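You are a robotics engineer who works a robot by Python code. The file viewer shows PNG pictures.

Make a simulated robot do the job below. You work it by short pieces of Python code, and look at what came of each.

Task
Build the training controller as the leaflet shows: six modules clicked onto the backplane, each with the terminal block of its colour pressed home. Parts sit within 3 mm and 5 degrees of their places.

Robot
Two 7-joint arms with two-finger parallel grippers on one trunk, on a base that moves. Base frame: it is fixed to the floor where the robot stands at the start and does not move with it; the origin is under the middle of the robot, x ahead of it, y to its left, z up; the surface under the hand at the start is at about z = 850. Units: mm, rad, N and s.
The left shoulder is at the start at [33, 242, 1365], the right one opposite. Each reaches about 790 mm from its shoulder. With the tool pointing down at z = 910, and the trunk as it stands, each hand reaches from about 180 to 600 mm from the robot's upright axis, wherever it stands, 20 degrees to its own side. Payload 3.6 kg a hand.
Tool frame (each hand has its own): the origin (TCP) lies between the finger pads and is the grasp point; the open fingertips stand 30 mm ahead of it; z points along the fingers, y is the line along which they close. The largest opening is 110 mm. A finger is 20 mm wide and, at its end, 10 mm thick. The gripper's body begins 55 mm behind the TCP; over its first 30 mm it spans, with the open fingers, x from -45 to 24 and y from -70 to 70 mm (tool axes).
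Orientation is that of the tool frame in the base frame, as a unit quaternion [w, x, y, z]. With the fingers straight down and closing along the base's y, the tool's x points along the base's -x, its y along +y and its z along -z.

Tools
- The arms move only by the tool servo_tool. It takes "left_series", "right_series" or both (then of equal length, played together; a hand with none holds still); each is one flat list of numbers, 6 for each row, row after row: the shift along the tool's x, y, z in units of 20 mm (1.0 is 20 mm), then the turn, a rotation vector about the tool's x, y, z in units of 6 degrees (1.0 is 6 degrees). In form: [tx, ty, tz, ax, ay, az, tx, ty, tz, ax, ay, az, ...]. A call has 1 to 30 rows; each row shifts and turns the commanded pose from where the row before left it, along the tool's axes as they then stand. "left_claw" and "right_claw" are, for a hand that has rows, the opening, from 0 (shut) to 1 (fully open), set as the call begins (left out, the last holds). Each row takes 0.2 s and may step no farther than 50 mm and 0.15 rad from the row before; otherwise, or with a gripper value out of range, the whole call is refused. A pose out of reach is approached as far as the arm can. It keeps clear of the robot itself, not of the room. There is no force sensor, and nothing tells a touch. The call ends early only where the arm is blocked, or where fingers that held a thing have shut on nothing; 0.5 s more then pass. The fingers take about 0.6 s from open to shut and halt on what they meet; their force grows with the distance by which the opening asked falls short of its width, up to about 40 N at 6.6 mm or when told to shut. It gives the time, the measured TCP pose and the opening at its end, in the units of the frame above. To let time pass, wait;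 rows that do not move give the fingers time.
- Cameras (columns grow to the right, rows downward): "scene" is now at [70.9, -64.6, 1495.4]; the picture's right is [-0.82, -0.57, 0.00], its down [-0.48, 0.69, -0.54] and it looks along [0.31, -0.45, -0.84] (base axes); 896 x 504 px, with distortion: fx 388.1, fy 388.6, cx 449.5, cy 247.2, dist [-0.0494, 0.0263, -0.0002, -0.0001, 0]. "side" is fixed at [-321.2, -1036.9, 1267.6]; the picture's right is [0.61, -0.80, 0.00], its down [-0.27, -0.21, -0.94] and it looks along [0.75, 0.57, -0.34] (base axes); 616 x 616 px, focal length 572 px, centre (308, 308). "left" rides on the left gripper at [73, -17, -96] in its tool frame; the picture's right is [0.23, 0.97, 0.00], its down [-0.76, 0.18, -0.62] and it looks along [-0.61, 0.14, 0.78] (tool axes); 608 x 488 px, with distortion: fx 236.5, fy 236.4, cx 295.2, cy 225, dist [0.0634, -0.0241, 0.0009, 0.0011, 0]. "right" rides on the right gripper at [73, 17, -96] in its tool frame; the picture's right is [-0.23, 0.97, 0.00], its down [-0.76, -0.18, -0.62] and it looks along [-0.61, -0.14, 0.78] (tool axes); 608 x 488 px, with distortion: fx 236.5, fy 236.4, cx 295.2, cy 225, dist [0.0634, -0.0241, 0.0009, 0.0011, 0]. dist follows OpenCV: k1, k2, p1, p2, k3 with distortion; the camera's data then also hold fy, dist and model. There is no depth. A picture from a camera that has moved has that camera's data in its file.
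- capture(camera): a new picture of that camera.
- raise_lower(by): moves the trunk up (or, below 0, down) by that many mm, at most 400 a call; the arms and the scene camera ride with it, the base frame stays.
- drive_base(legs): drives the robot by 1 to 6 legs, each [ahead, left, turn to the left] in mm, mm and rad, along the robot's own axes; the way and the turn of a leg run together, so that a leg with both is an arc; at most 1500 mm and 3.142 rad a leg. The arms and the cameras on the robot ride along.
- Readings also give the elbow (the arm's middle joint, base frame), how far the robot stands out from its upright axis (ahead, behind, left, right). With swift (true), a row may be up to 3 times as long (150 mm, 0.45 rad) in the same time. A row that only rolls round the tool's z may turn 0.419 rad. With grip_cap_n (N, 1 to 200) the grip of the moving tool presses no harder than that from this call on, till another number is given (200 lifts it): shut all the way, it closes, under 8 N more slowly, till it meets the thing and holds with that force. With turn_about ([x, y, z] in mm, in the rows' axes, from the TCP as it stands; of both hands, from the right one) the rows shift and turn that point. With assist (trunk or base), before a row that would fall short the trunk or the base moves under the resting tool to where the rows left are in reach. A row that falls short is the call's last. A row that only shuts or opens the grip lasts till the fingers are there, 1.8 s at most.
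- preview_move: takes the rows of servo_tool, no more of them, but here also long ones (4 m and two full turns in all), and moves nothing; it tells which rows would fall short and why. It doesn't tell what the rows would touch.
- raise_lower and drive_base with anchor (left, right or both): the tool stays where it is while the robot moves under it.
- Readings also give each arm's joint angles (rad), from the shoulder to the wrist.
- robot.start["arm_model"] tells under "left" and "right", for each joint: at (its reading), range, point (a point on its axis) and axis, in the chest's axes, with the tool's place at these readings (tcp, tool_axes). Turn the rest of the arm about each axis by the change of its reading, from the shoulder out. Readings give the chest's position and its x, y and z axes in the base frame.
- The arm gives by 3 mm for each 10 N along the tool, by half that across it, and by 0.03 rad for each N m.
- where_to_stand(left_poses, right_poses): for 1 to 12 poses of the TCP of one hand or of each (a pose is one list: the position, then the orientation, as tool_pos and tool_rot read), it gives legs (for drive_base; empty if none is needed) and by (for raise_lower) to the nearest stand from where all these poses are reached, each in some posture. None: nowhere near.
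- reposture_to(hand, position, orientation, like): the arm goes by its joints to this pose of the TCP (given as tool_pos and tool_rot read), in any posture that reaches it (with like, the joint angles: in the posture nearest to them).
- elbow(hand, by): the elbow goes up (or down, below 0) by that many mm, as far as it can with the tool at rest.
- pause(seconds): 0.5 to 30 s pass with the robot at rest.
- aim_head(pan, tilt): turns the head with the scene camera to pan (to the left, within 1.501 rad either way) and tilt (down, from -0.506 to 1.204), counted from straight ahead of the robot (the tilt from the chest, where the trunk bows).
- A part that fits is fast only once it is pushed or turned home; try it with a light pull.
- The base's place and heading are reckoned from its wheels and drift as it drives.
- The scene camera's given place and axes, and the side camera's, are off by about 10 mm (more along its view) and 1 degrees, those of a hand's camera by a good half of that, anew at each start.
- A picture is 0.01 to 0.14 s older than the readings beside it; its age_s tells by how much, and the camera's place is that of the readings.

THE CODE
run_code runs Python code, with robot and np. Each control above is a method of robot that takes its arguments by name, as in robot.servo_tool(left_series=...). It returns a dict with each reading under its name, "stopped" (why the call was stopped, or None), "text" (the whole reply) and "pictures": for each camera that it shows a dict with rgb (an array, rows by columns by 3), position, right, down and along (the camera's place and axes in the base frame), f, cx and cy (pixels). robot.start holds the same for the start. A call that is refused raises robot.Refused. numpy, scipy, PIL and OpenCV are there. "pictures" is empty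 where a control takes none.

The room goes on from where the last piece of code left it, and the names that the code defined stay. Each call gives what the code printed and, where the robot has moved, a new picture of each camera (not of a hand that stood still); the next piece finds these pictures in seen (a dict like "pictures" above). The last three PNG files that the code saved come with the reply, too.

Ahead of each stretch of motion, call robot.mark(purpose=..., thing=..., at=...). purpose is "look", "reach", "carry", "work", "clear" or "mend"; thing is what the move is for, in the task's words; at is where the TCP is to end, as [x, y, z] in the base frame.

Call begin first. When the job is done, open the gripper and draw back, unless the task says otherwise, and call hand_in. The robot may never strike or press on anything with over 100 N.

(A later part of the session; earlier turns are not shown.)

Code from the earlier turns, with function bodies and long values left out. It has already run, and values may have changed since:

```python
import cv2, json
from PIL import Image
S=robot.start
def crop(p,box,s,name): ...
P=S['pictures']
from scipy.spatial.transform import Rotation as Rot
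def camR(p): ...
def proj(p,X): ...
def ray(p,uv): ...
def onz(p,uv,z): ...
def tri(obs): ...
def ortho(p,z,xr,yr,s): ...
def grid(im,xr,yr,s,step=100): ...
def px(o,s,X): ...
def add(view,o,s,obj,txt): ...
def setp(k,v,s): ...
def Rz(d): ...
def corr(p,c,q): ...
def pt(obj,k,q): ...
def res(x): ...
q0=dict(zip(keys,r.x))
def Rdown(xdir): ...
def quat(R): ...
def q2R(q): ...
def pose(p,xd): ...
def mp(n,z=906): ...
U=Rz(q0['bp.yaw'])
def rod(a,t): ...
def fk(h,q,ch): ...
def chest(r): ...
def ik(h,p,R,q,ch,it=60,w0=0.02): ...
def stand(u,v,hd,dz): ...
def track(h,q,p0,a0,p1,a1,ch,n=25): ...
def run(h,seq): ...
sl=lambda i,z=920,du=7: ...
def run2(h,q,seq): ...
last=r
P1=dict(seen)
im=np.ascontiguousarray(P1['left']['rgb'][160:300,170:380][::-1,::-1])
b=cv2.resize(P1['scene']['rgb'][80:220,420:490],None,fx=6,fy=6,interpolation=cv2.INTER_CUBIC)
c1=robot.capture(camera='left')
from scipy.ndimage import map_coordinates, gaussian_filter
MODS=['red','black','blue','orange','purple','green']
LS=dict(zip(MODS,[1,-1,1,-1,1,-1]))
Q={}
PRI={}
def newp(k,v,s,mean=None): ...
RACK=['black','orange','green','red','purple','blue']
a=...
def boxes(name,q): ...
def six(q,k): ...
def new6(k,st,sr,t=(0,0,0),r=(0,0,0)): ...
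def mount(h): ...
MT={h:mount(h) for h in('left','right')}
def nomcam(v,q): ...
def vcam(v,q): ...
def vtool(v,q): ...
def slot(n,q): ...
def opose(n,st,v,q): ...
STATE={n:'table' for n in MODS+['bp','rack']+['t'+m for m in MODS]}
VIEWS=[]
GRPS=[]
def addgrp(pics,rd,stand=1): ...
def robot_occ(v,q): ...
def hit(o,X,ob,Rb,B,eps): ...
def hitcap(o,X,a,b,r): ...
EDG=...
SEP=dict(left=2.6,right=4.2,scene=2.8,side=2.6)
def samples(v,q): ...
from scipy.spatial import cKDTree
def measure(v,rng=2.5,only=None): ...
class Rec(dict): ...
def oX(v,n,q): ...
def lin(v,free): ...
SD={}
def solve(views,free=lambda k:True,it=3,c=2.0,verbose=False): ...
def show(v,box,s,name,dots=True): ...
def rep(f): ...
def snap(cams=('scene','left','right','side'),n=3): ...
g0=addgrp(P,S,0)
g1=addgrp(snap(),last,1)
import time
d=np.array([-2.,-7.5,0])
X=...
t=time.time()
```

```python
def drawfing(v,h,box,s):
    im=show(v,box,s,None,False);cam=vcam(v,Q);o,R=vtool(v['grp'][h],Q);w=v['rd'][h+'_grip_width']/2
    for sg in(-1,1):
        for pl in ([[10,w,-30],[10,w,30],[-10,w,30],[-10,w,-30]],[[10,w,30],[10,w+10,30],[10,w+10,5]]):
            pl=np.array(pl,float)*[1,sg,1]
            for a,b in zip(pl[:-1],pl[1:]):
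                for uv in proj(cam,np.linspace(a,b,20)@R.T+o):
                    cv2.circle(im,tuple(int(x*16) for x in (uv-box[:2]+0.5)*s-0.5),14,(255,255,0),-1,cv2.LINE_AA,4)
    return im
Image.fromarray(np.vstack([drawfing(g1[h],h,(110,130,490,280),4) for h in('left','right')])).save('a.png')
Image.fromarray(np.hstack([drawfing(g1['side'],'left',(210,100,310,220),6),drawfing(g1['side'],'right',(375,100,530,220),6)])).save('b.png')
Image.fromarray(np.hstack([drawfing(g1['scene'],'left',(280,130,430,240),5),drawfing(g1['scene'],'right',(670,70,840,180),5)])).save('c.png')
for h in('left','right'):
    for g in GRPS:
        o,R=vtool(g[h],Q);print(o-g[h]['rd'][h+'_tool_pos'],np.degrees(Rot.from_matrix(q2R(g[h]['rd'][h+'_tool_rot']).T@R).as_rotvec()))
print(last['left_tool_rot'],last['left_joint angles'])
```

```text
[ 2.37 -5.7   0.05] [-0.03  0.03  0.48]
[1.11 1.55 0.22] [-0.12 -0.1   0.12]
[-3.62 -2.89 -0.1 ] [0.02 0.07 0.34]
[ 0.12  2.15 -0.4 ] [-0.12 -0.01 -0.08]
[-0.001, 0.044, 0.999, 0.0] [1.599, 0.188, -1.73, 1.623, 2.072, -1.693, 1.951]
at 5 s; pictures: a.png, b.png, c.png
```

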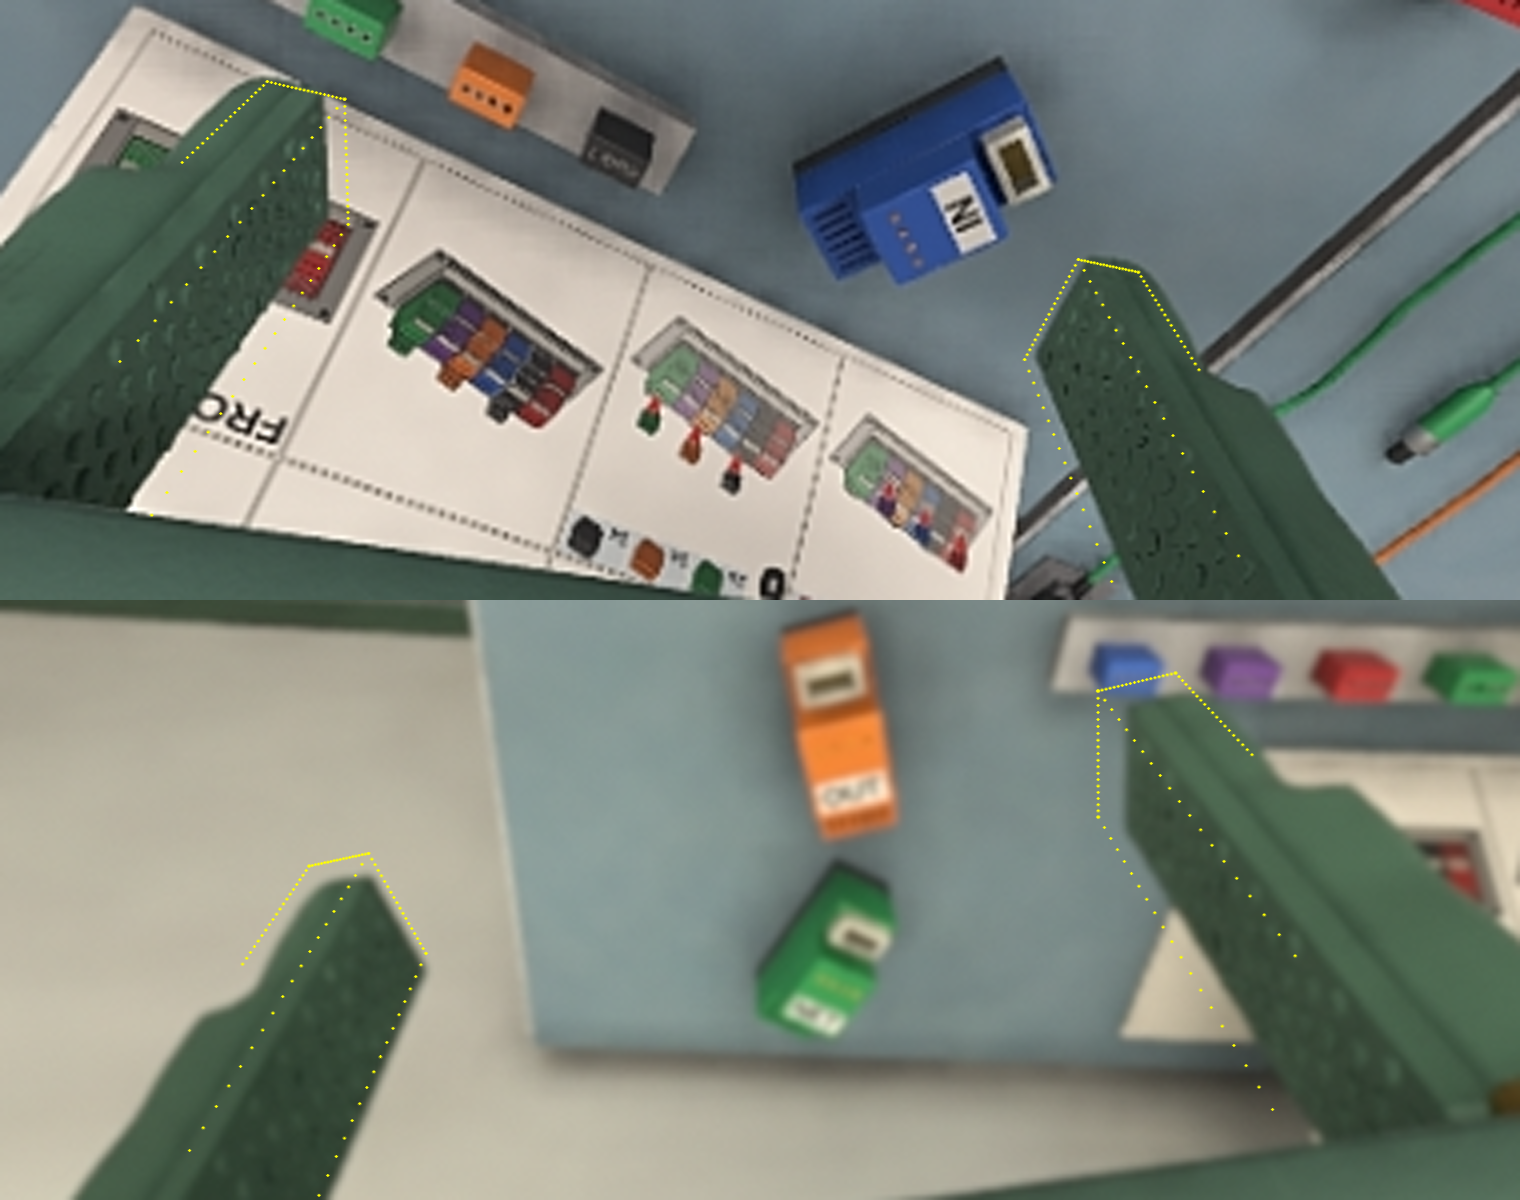

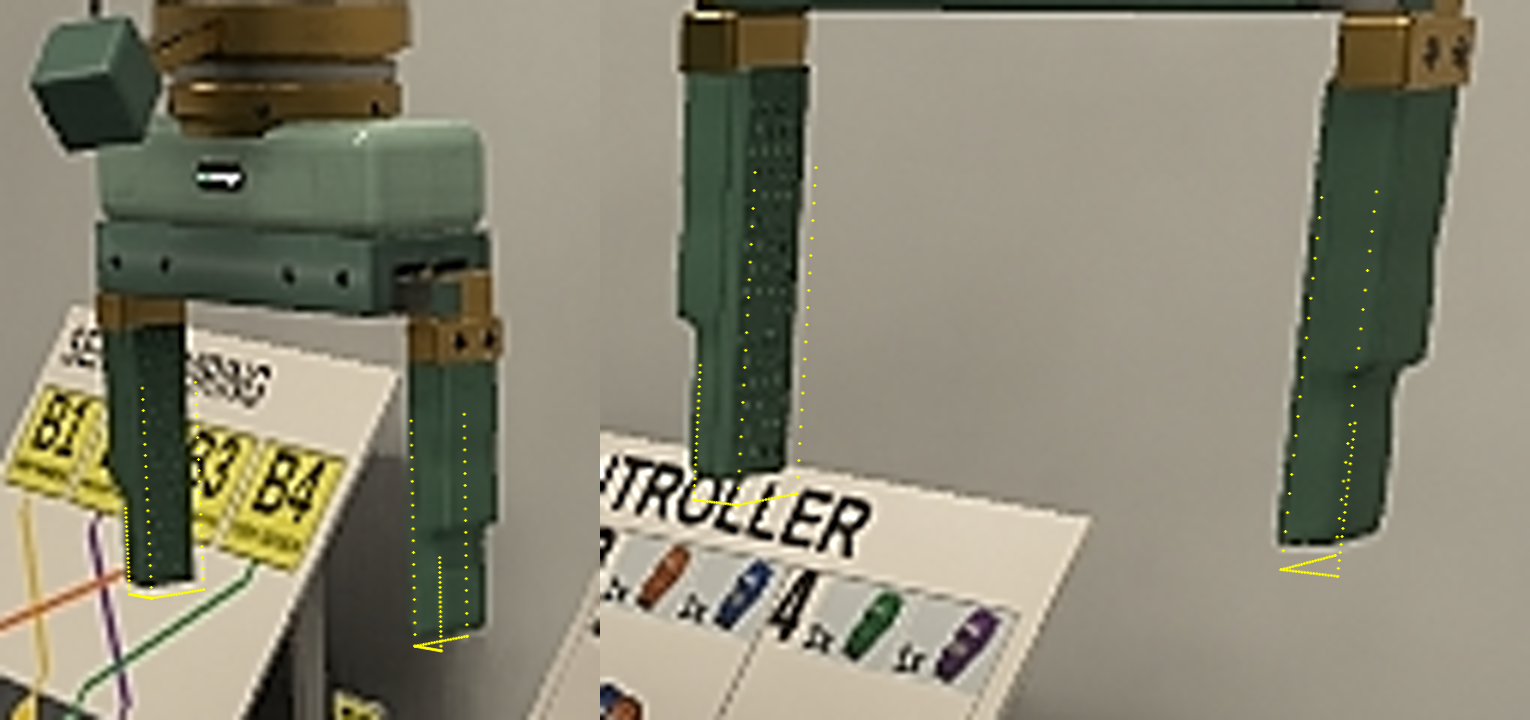

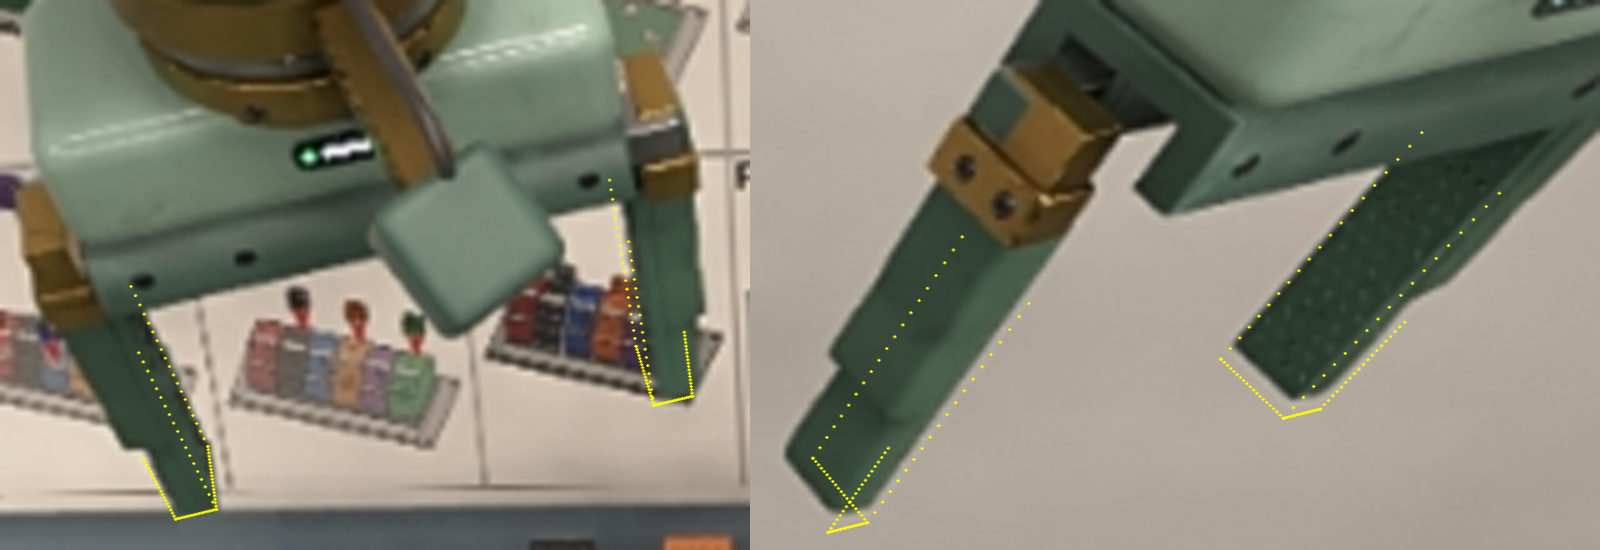

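```python
for k,v,s in [('fw',0.3,0.7),('fz',30,0.7),('fx',10,0.7),('sx',23,3),('sy1',24,4),('sy2',44,4),('sz',-64,4)]: newp(k,v,s)
def gpt(v,h,k,q):
    o,R=vtool(v['grp'][h],q);w=v['rd'][h+'_grip_width']/2
    if k[0]=='F': l=[q['fx']*(1 if k[2]=='+' else -1),(w+q['fw'])*(1 if k[1]=='+' else -1),q['fz']]
    else: l=[q['sx'],q['sy'+k[2]]*(1 if k[1]=='+' else -1),q['sz']]
    return o+R@l
def extra(v,q):
    out=[]
    if v.get('pts'):
        cam=vcam(v,q);out+=[(proj(cam,gpt(v,h,k,q))-uv)/s for h,k,uv,s in v['pts']]
    if v['cam'] in MT and v['stand']==1:
        h=v['cam'];o,R=vtool(v,q);out+=[(o-v['rd'][h+'_tool_pos'])/0.9,np.degrees(Rot.from_matrix(q2R(v['rd'][h+'_tool_rot']).T@R).as_rotvec())/0.15]
    return np.concatenate(out) if out else np.zeros(0)
lin0=lin
def lin(v,free):
    r,J,s=lin0(v,free);rq=Rec(Q);e=extra(v,rq)
    if not len(e): return r,J,s
    J={k:np.r_[a,np.zeros(len(e))] for k,a in J.items()}
    for k in rq.used:
        if free(k): Q[k]+=1e-3;d=(extra(v,Q)-e)/1e-3;Q[k]-=1e-3;J.setdefault(k,np.zeros(len(r)+len(e)))[len(r):]=d
    return np.r_[r,e],J,np.r_[s,np.full(len(e),0.3)]
def blob(v,uv,r):
    im=v['pic'].get('avg',v['pic']['rgb']).astype(float);x,y=int(round(uv[0])),int(round(uv[1]))
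    c=im[y-r:y+r+1,x-r:x+r+1];c=cv2.resize(c,None,fx=4,fy=4,interpolation=cv2.INTER_CUBIC);gg=c[...,1]-c[...,0]
    m=(gg<0.5*(np.percentile(gg,70)+np.percentile(gg,3))).astype(np.uint8);n,lab,st,ce=cv2.connectedComponentsWithStats(m)
    return px((x-r,y-r),4,ce[lab[4*r+2,4*r+2]])
g1['left']['pts']=[('left',k,px((110,130),4,p),0.7) for k,p in {'F-+':(323,92),'F--':(328,213),'F++':(1083,261),'F+-':(1036,352)}.items()]+[('left',k,blob(g1['left'],p,20),0.7) for k,p in {'S-2':(76,284),'S-1':(187,296),'S+1':(403,325),'S+2':(480,336)}.items()]
g1['right']['pts']=[('right',k,px((110,130),4,p),0.7) for k,p in {'F-+':(371,276),'F--':(427,369),'F++':(1127,107),'F+-':(1125,229)}.items()]+[('right',k,blob(g1['right'],p,18),0.7) for k,p in {'S-2':(99,345),'S-1':(173,334),'S+1':(382,307),'S+2':(489,295)}.items()]
g1['side']['pts']=[('right','F+-',px((375,100),6,(186,471)),0.6),('right','F-+',px((375,100),6,(678,541)),0.6),('left','F+-',px((210,100),6,(193,579)),0.6),('left','F-+',px((210,100),6,(412,636)),0.8)]
g1['scene']['pts']=[('right','F--',px((670,70),5,(481,346)),0.6),('right','F-+',px((670,70),5,(542,400)),0.6),('left','F++',px((280,130),5,(216,508)),0.8),('left','F-+',px((280,130),5,(653,403)),0.8),
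 ('left','S+2',px((280,130),5,(143,282)),0.4),('left','S+1',px((280,130),5,(245,258)),0.4),('left','S-2',px((280,130),5,(589,181)),0.4),('right','S+2',px((670,70),5,(496,167)),0.4),('right','S+1',px((670,70),5,(597,143)),0.4),('right','S-1',px((670,70),5,(836,88)),0.4)]
g0['side']['pts']=[('right',k,px((70,0),5,p),0.4) for k,p in {'S+2':(669,466),'S+1':(718,466),'S-1':(843,464),'S-2':(898,464)}.items()]
print(g1['left']['pts'][4:],g1['right']['pts'][4:])
solve(VIEWS,it=5,c=20)
for rng_ in (2,1.5):
    for v in VIEWS: measure(v,rng_)
    solve(VIEWS,it=3,verbose=True)
rep(lambda k:k[0] not in 'vt')
for v in VIEWS: print(v['id'],extra(v,Q))
Image.fromarray(np.vstack([drawfing(g1[h],h,(110,130,490,280),4) for h in('left','right')])).save('a.png')
```

```text
[('left', 'S-2', array([ 75.44, 283.42]), 0.7), ('left', 'S-1', array([186.71, 296.34]), 0.7), ('left', 'S+1', array([402.68, 324.75]), 0.7), ('left', 'S+2', array([479.81, 336.1 ]), 0.7)] [('right', 'S-2', array([ 98.58, 344.93]), 0.7), ('right', 'S-1', array([172.18, 334.17]), 0.7), ('right', 'S+1', array([380.93, 306.35]), 0.7), ('right', 'S+2', array([488.96, 294.24]), 0.7)]
v0scene n118 med0.09 | v0right n164 med0.24 | v0left n56 med0.15 | v0side n301 med0.12 | v1scene n214 med0.11 | v1left n215 med0.10 | v1right n145 med0.22 | v1side n281 med0.10
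v0scene n118 med0.09 | v0right n164 med0.25 | v0left n55 med0.13 | v0side n294 med0.11 | v1scene n215 med0.11 | v1left n214 med0.09 | v1right n147 med0.22 | v1side n274 med0.10
L 89.16±0.19; W 34.76±0.11; H 43.66±0.14; hf 13.28±0.10; Lf 89.58±0.24; Wf 35.03±0.14; hl 43.24±0.15; hw 34.55±0.12; Ht 65.50±0.15; ca 33.76±0.12; cl 15.38±0.29; cw 27.14±0.20; Hc 52.99±0.23; ol 8.43±0.20; ow 20.35±0.31; la 10.62±0.07; ll 13.43±0.12; lw 30.39±0.29; pu 131.23±0.32; pv 262.79±0.47; ph 5.43±0.15; u0 -64.15±0.31; u1 46.20±0.16; qv 222.09±0.55; qh 15.26±0.18; g0 -45.68±0.17; g1 46.14±0.16; gv 219.71±1.12; gh 15.49±0.19; pitch 36.30±0.10; kl 7.62±0.14; kw 19.51±0.37; kz 24.19±0.26; zt 850.41±0.97; rl 32.35±0.19; rw 299.35±0.59; rh 13.26±0.13; bl 13.52±0.11; bw 23.31±0.12; bh 24.21±0.13; k1 16.40±0.18; k2 -27.78±0.20; k3 5.40±0.18; k4 -16.74±0.19; k5 26.34±0.20; k6 -5.72±0.18; red.x 350.23±0.81; red.y -117.72±0.88; red.yaw 167.01±0.15; black.x 243.49±0.59; black.y -693.46±0.56; black.yaw 187.01±0.15; blue.x 482.25±0.75; blue.y -288.22±0.68; blue.yaw 127.41±0.19; orange.x 382.95±0.66; orange.y -763.98±0.63; orange.yaw 175.49±0.16; purple.x 91.12±0.70; purple.y -706.30±0.66; purple.yaw -110.22±0.13; green.x 506.77±0.80; green.y -808.04±0.73; green.yaw 131.89±0.30; bp.x 283.77±0.58; bp.y -459.49±0.50; bp.yaw -21.40±0.08; rack.x 441.79±0.63; rack.y -521.53±0.53; rack.yaw -21.38±0.10; scene.t0 4.76±0.98; scene.r0 -0.18±0.10; scene.t1 11.00±0.94; scene.r1 -0.24±0.10; scene.t2 14.31±1.20; scene.r2 0.86±0.11; right.t0 1.18±0.17; right.r0 -0.42±0.08; right.t1 -1.20±0.48; right.r1 -0.42±0.07; right.t2 1.63±0.70; right.r2 0.40±0.07; left.t0 3.93±0.16; left.r0 -0.04±0.09; left.t1 1.80±0.48; left.r1 0.01±0.08; left.t2 2.59±0.69; left.r2 0.04±0.07; side.t0 -4.86±1.24; side.r0 -0.52±0.02; side.t1 6.44±0.87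; side.r1 -0.26±0.08; side.t2 -5.80±1.55; side.r2 -0.01±0.03; odo.x 1.11±0.95; odo.y -0.86±0.95; odo.yaw -0.37±0.09; fw 0.83±0.22; fz 29.66±0.66; fx 9.37±0.16; sx 23.03±0.31; sy1 25.22±0.12; sy2 45.99±0.18; sz -64.48±0.75
v0scene []
v0right []
v0left []
v0side [-0.09 -1.28 -0.05 -1.39  0.08 -0.67 -0.27 -0.79]
v1scene [-0.15 -0.11 -0.82  0.23  0.23  0.08  2.12 -0.5  -1.28 -0.39 -0.68 -0.12 -0.43 -0.38  0.19 -0.   -0.4   0.51 -0.05 -0.04]
v1left [ 0.19  0.58  0.5   0.75  2.31 -1.07  0.37  0.8  -0.26 -0.36 -0.2  -0.45 -0.38  0.03 -0.29  0.19 -0.02  0.77 -0.49 -0.13 -0.47  0.78]
v1right [ 0.34 -0.3  -0.08 -0.13 -0.2   0.19 -0.13 -0.79 -0.01  0.18  0.15  0.05 -0.29 -0.2  -0.29 -0.28  0.5   1.62  0.34 -0.47 -0.07 -0.17]
v1side [-0.18 -0.25 -0.07  0.24 -0.07 -0.05 -0.1  -0.5 ]
at 5 s; pictures: a.png
```

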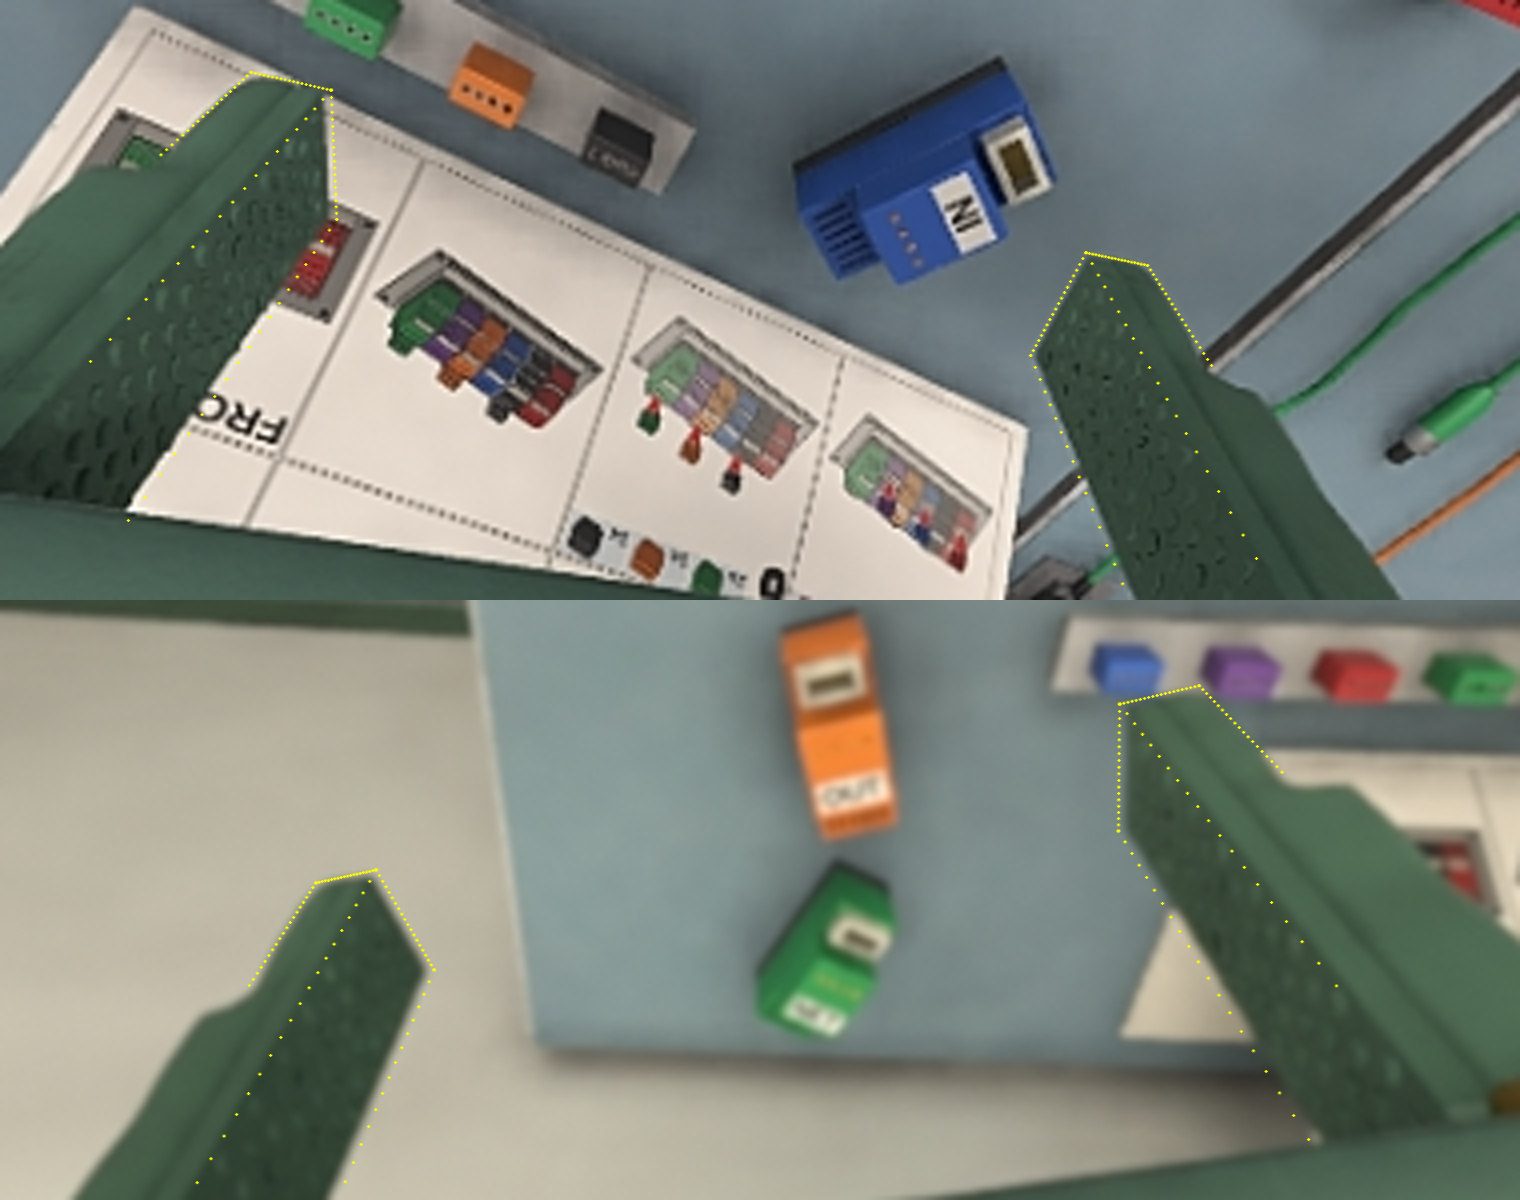

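```python
from scipy.spatial.transform import Slerp
CMD={h:vtool(g1[h],Q) for h in MT}
def yawof(R): return np.degrees(np.arctan2(R[1,0],R[0,0]))
def plan(h,wps,R1=None,turn=None,span=(0,1),blend=40,vmax=42,wmax=0.14,acc=16,vend=None,start=None):
    p0,R0=start or CMD[h];R1=R0 if R1 is None else R1
    W=[np.array(p0,float)]+[np.array(w,float) for w in wps];pts=[W[0]]
    for a,b,c in zip(W[:-2],W[1:-1],W[2:]):
        la,lc=np.linalg.norm(b-a),np.linalg.norm(c-b);A=b+(a-b)/la*min(blend,la/2);C=b+(c-b)/lc*min(blend,lc/2)
        pts+=[(1-t)**2*A+2*t*(1-t)*b+t*t*C for t in np.linspace(0,1,15)]
    pts=np.array(pts+[W[-1]]);s=np.r_[0,np.cumsum(np.linalg.norm(np.diff(pts,axis=0),axis=1)+1e-9)];Ls=s[-1]
    dy=(yawof(R1)-yawof(R0)+180)%360-180
    if turn is not None and dy*turn<0: dy+=360*np.sign(turn)
    rest=Rot.from_matrix((Rz(dy)@R0).T@R1).as_rotvec();ang=np.hypot(np.radians(dy),np.linalg.norm(rest))
    g=np.linspace(0,1,601);f=np.clip((g-span[0])/(span[1]-span[0]),0,1)
    cost=np.r_[0,np.cumsum(np.maximum(np.diff(g)*Ls/vmax,np.diff(f)*ang/wmax))];T=cost[-1];a=acc/vmax
    cm=(cost[1:]+cost[:-1])/2;vel=np.minimum(1,np.minimum(np.sqrt(2*a*cm),np.sqrt(2*a*0.6*(T-cm))))
    tt=np.r_[0,np.cumsum(np.diff(cost)/vel)];n=max(1,int(np.ceil(tt[-1])));gs=np.interp(np.linspace(0,tt[-1],n+1)[1:],tt,g)
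    out=[]
    for x in gs:
        ff=np.interp(x,g,f);out.append((np.array([np.interp(x*Ls,s,pts[:,i]) for i in range(3)]),Rz(dy*ff)@R0@Rot.from_rotvec(rest*ff).as_matrix()))
    return out
def rows(h,poses):
    p,R=CMD[h];out=[]
    for p1,R1 in poses:
        out+=list(R.T@(p1-p)/20)+list(np.degrees(Rot.from_matrix(R.T@R1).as_rotvec())/6);p,R=p1,R1
    return [float(x) for x in out]
def preview(**k): print(robot.preview_move(**{h+'_series':rows(h,ps) for h,ps in k.items()})['text'])
def go(left=None,right=None,quiet=False,**kw):
    global last
    d={h:ps for h,ps in (('left',left),('right',right)) if ps};n=max(len(p) for p in d.values())
    d={h:ps+[ps[-1]]*(n-len(ps)) for h,ps in d.items()}
    for i in range(0,n,30):
        last=robot.servo_tool(**{h+'_series':rows(h,ps[i:i+30]) for h,ps in d.items()},**kw)
        for h,ps in d.items(): CMD[h]=ps[i:i+30][-1]
        if last['stopped']: print(last['text']);raise RuntimeError('stopped: '+str(last['stopped']))
    if not quiet:
        for h in d: print(h,n,'rows t',last['t'],'pos',last[h+'_tool_pos'],'meas-cmd',np.array(last[h+'_tool_pos'])-CMD[h][0],np.degrees(Rot.from_matrix(q2R(last[h+'_tool_rot'])@CMD[h][1].T).as_rotvec()),'grip',last[h+'_grip_width'],'q',np.array(last[h+'_joint angles']),'chest',last['chest position'][2])
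    return last
def mark(p,t,at): robot.mark(purpose=p,thing=t,at=[round(float(a),1) for a in at])
GZ=46
def gp(n,dz=0): return np.array([Q[n+'.x'],Q[n+'.y'],Q['zt']+GZ+dz])
Z=np.array([0,0,1.])
pl=plan('left',[gp('red',120),gp('red',55)],Rdown(Q['red.yaw']-90),span=(0,0.88))
print(len(pl));preview(left=pl)
```

```text
17
every row is in reach
at 5 s; pictures: scene, side
```

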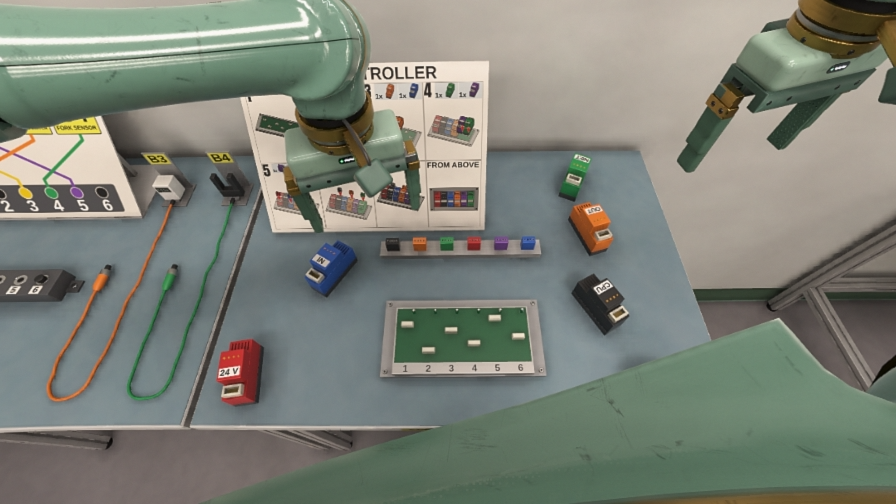

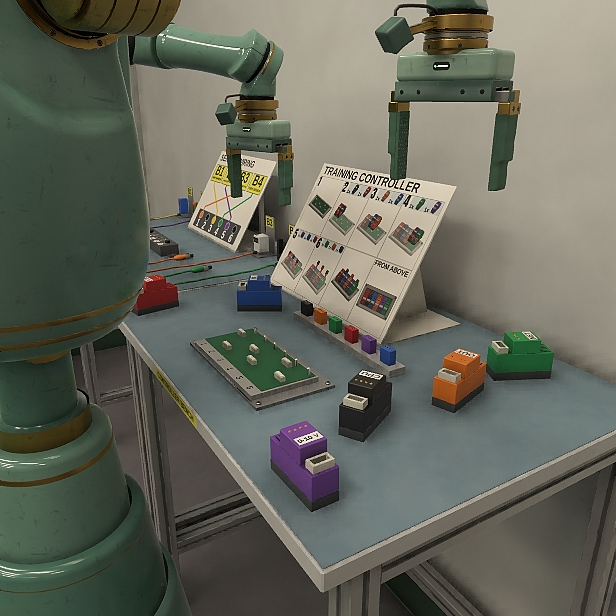

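```python
mark('reach','red module',gp('red'))
go(left=pl)
def look(cams=('scene','left','right','side'),extra_free=lambda k:False,rngs=(4,2.5,1.5),full=False):
    g=addgrp(snap(cams),last);pre=f'v{len(GRPS)-1}';vs=list(g.values())
    fr=lambda k:any(k.startswith(pre+c) for c in cams) or extra_free(k)
    for r_ in rngs:
        for v in vs: measure(v,r_ if v['cam'] in MT else min(r_,2))
        solve(vs,fr,it=3,c=4 if r_>2 else 2,verbose=(r_==rngs[-1]))
    if full:
        solve(VIEWS,it=2)
        for v in vs: measure(v,1.5)
        solve(VIEWS,it=2)
    for h in MT:
        if h in g:
            o,R=vtool(g[h],Q);print(h,'fit',o,'fit-cmd',o-CMD[h][0],np.degrees(Rot.from_matrix(R@CMD[h][1].T).as_rotvec()))
    return g
g=look(full=True)
rep(lambda k:k.startswith(('red','left','zt','bp','v2')) or '.' not in k)
show(g['left'],(100,0,500,300),3.5,'a.png')
crop(g['scene']['pic'],(235,55,500,240),5.5,'b.png')
```

```text
left 17 rows t 8.5 pos [350.1, -118.2, 952.1] meas-cmd [-0.13 -0.48  0.69] [-0.   -0.    0.24] grip 110.1 q [ 1.07  0.94 -1.68  1.97  1.45 -1.44 -0.14] chest 1365.7
v2scene n194 med0.12 | v2left n73 med0.17 | v2right n132 med0.26 | v2side n267 med0.11
left fit [ 349.73 -117.7   951.6 ] fit-cmd [-0.49  0.03  0.2 ] [-0.12  0.05  0.17]
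right fit [ 261.39 -770.07 1200.59] fit-cmd [-0.26  0.17 -0.22] [-0.    0.    0.01]
L 89.30±0.13; W 34.77±0.08; H 43.70±0.10; hf 13.30±0.08; Lf 89.75±0.18; Wf 35.08±0.10; hl 43.38±0.10; hw 34.56±0.09; Ht 65.55±0.11; ca 33.84±0.08; cl 15.39±0.24; cw 27.14±0.13; Hc 53.08±0.16; ol 8.40±0.12; ow 20.48±0.17; la 10.72±0.05; ll 13.31±0.08; lw 30.16±0.23; pu 131.44±0.23; pv 263.16±0.30; ph 5.37±0.13; u0 -64.26±0.25; u1 46.26±0.13; qv 222.40±0.39; qh 15.29±0.15; g0 -45.92±0.14; g1 46.16±0.13; gv 219.33±0.91; gh 15.64±0.16; pitch 36.26±0.09; kl 7.75±0.11; kw 19.97±0.33; kz 24.04±0.21; zt 850.00±0.82; rl 32.46±0.16; rw 299.84±0.40; rh 13.27±0.11; bl 13.56±0.09; bw 23.32±0.11; bh 24.23±0.11; k1 16.48±0.15; k2 -27.85±0.17; k3 5.46±0.15; k4 -16.81±0.16; k5 26.35±0.16; k6 -5.74±0.15; red.x 350.50±0.48; red.y -117.01±0.51; red.yaw 167.13±0.10; bp.x 283.87±0.40; bp.y -459.20±0.35; bp.yaw -21.42±0.06; left.t0 4.00±0.15; left.r0 -0.13±0.07; left.t1 1.65±0.46; left.r1 -0.02±0.07; left.t2 2.46±0.67; left.r2 0.04±0.07; fw 0.87±0.21; fz 29.65±0.66; fx 9.38±0.15; sx 23.14±0.29; sy1 25.23±0.11; sy2 46.03±0.17; sz -64.55±0.74; v2scene.t0 -0.30±0.61; v2scene.r0 0.02±0.08; v2scene.t1 -0.21±0.62; v2scene.r1 -0.01±0.08; v2scene.t2 0.12±0.55; v2scene.r2 -0.01±0.07; v2left.t0 0.25±0.50; v2left.r0 -0.03±0.07; v2left.t1 -0.80±0.51; v2left.r1 0.02±0.08; v2left.t2 0.24±0.38; v2left.r2 0.02±0.07; v2right.t0 0.30±0.49; v2right.r0 -0.03±0.06; v2right.t1 -0.54±0.50; v2right.r1 -0.06±0.07; v2right.t2 0.16±0.45; v2right.r2 -0.06±0.06
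at 8 s; pictures: scene, left, side, a.png, b.png
```

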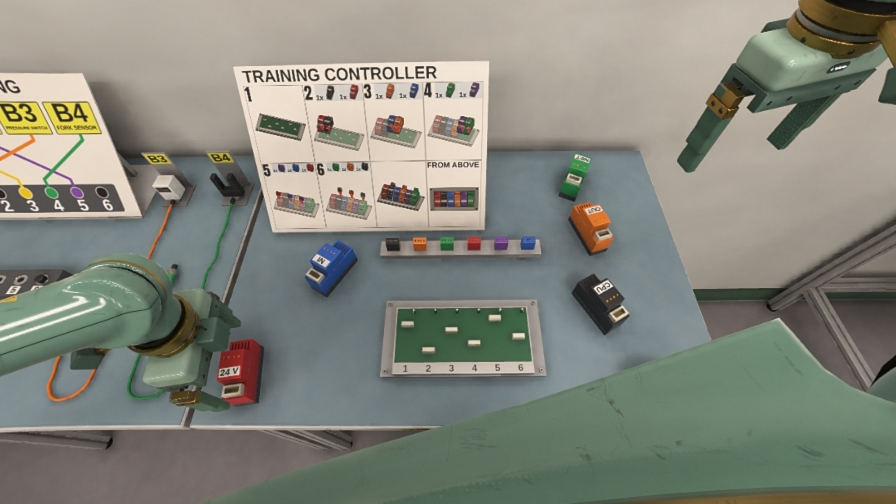

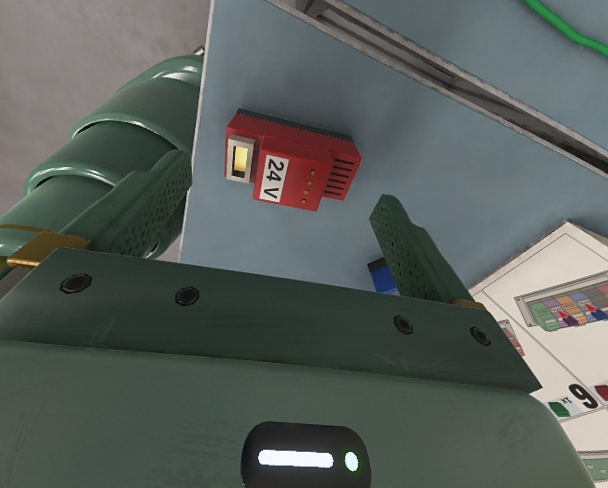

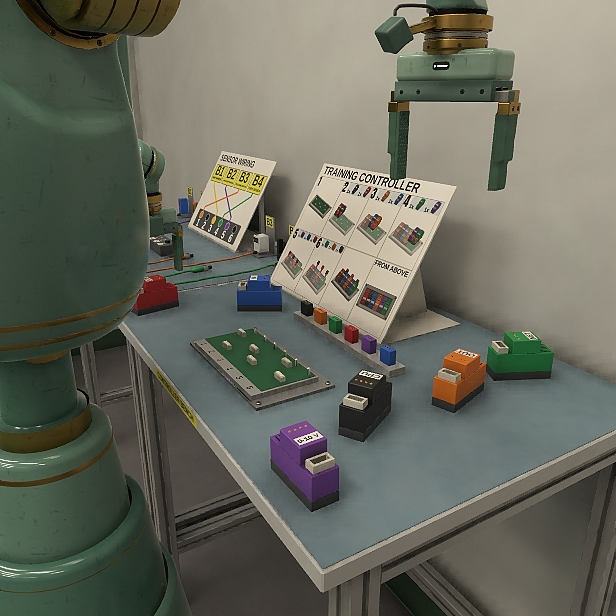

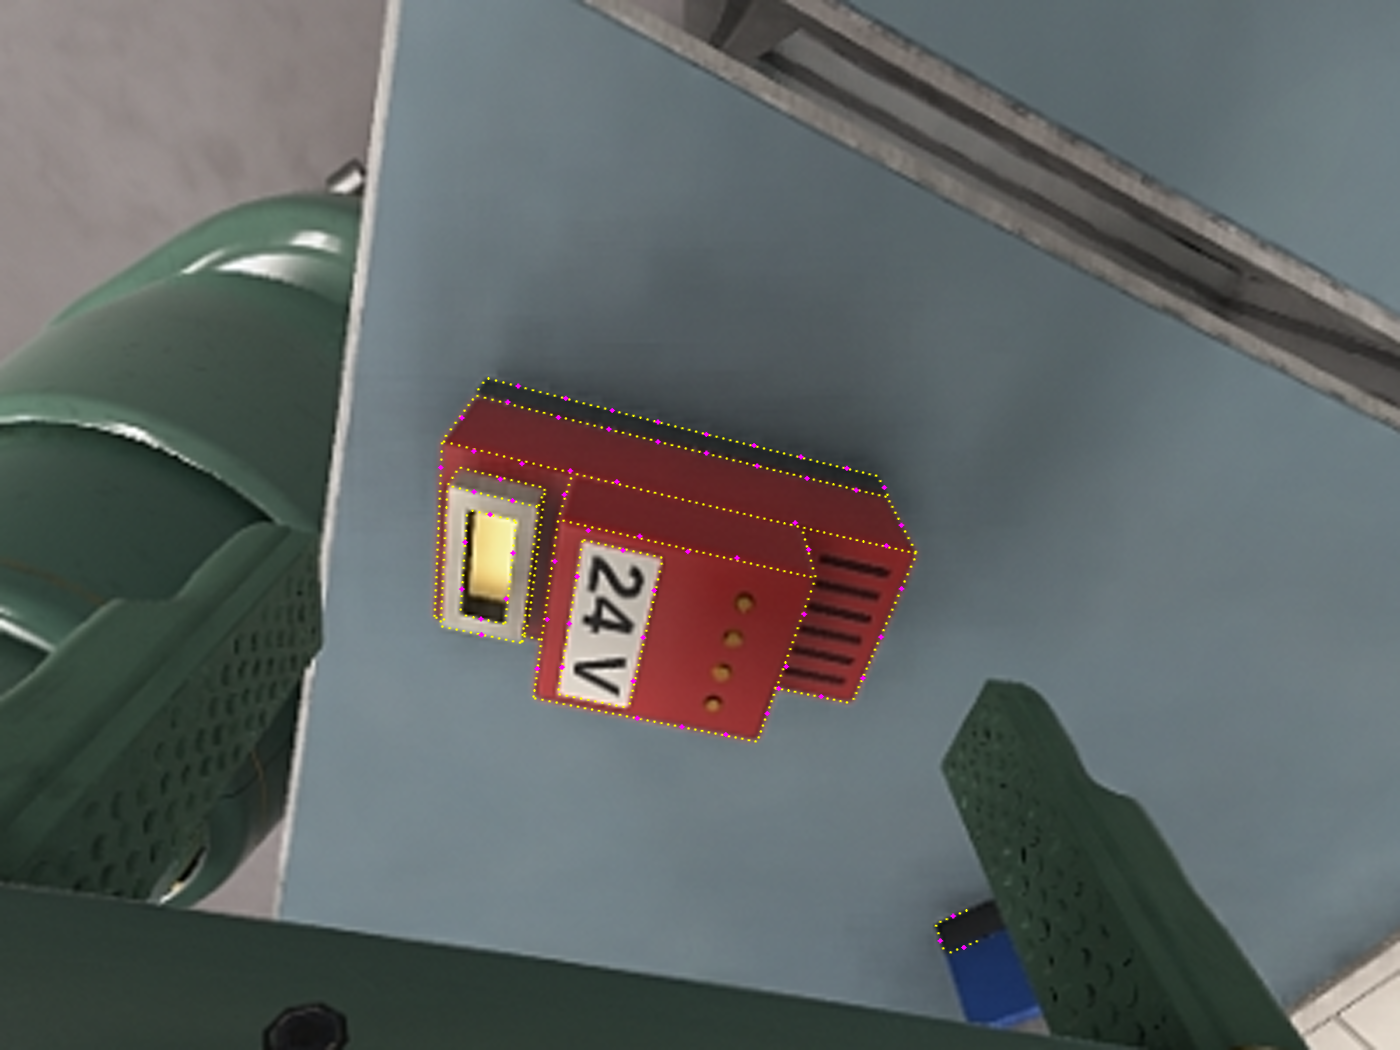

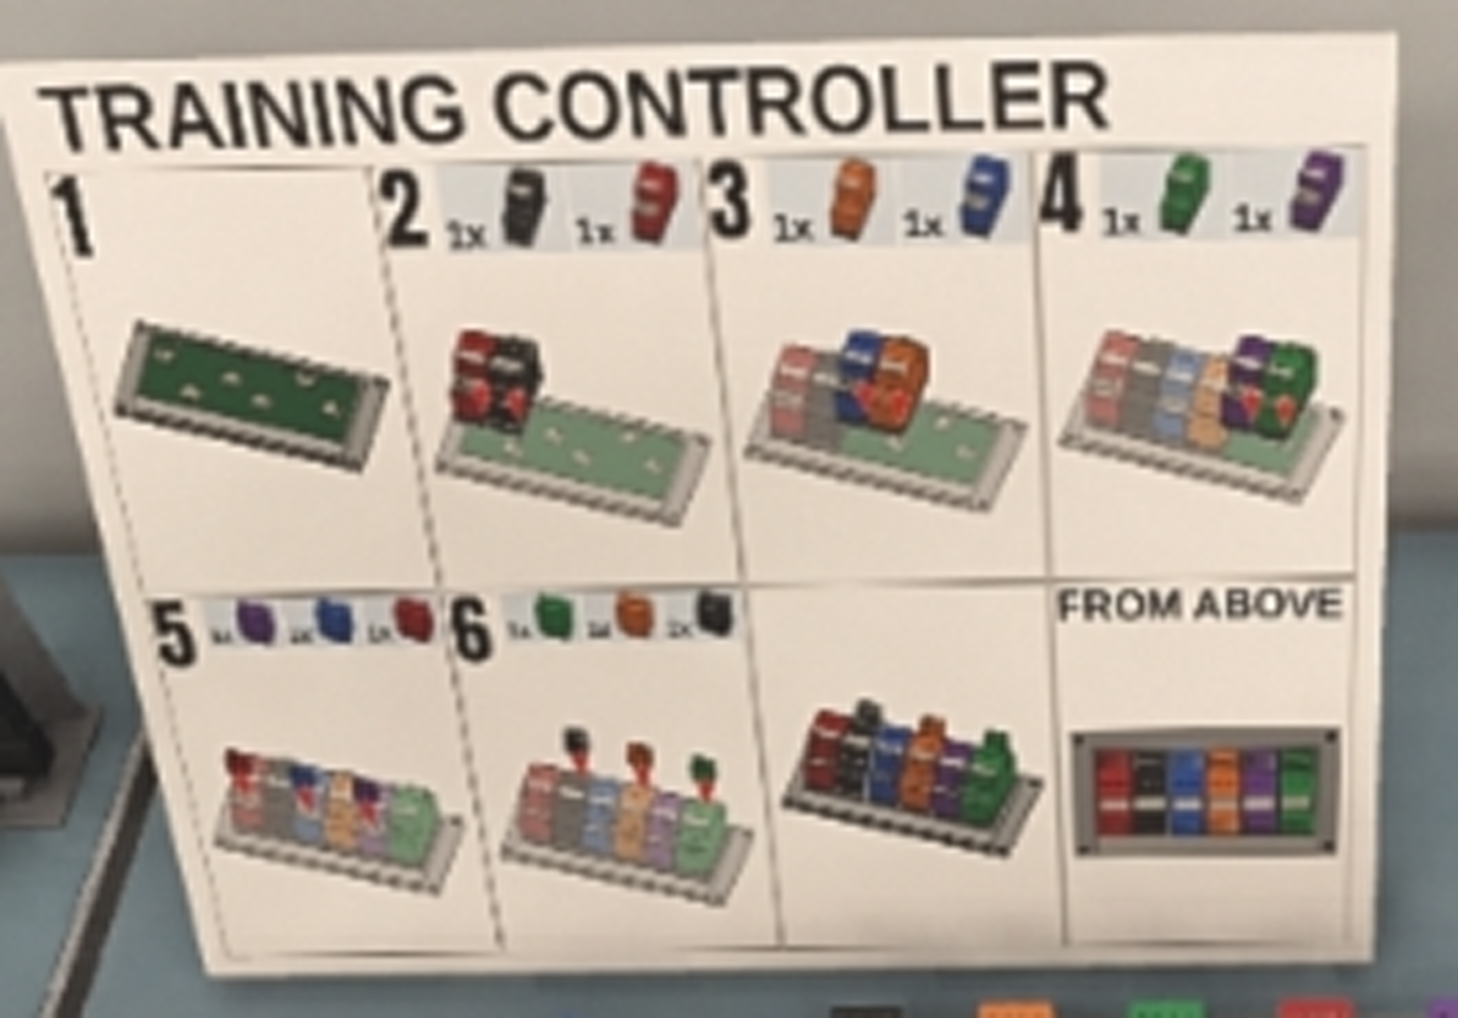

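```python
def tocmd(h,p,R,g):
    o,Rt=vtool(g[h],Q);return CMD[h][0]+p-o,R@Rt.T@CMD[h][1]
def hold(h,n,g=None):
    o,R=CMD[h];ob,Rb=opose(n,'table',None,Q);R0=np.round(R.T@Rb);key='h_'+n
    t=R.T@(ob-o);t[1]=0
    new6(key,(2,0.7,2),(0.5,1.5,0.5),t);STATE[n]=('held',h,key,R0)
def grip(h,val,**kw): return go(**{h:[CMD[h]],h+'_claw':val},**kw)
p,R=tocmd('left',gp('red'),Rdown(Q['red.yaw']-90),g)
go(left=plan('left',[p],R,vmax=25,acc=12))
grip('left',0)
hold('left','red')
g=look(('left','scene'),lambda k:k.startswith('h_red'));rep(lambda k:k.startswith('h_red'))
show(g['left'],(100,0,500,330),3.5,'a.png')
```

```text
left 5 rows t 9.9 pos [351.2, -117.0, 895.7] meas-cmd [ 0.21  0.04 -0.1 ] [-0.12  0.05  0.28] grip 110.1 q [ 0.96  0.86 -1.69  1.81  1.34 -1.31 -0.22] chest 1365.7
left 1 rows t 11.1 pos [350.8, -117.5, 896.7] meas-cmd [-0.19 -0.46  0.9 ] [-0.1   0.21  0.29] grip 89.7 q [ 0.96  0.86 -1.69  1.81  1.34 -1.32 -0.22] chest 1365.7
v3left n93 med0.17 | v3scene n184 med0.11
left fit [ 350.83 -118.52  895.76] fit-cmd [-0.16 -1.48 -0.04] [-0.11  0.2   0.16]
h_red.t0 1.51±0.06; h_red.r0 -0.21±0.07; h_red.t1 -0.10±0.07; h_red.r1 0.49±0.08; h_red.t2 45.10±0.07; h_red.r2 -0.05±0.07
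at 11 s; pictures: scene, left, side, a.png
```

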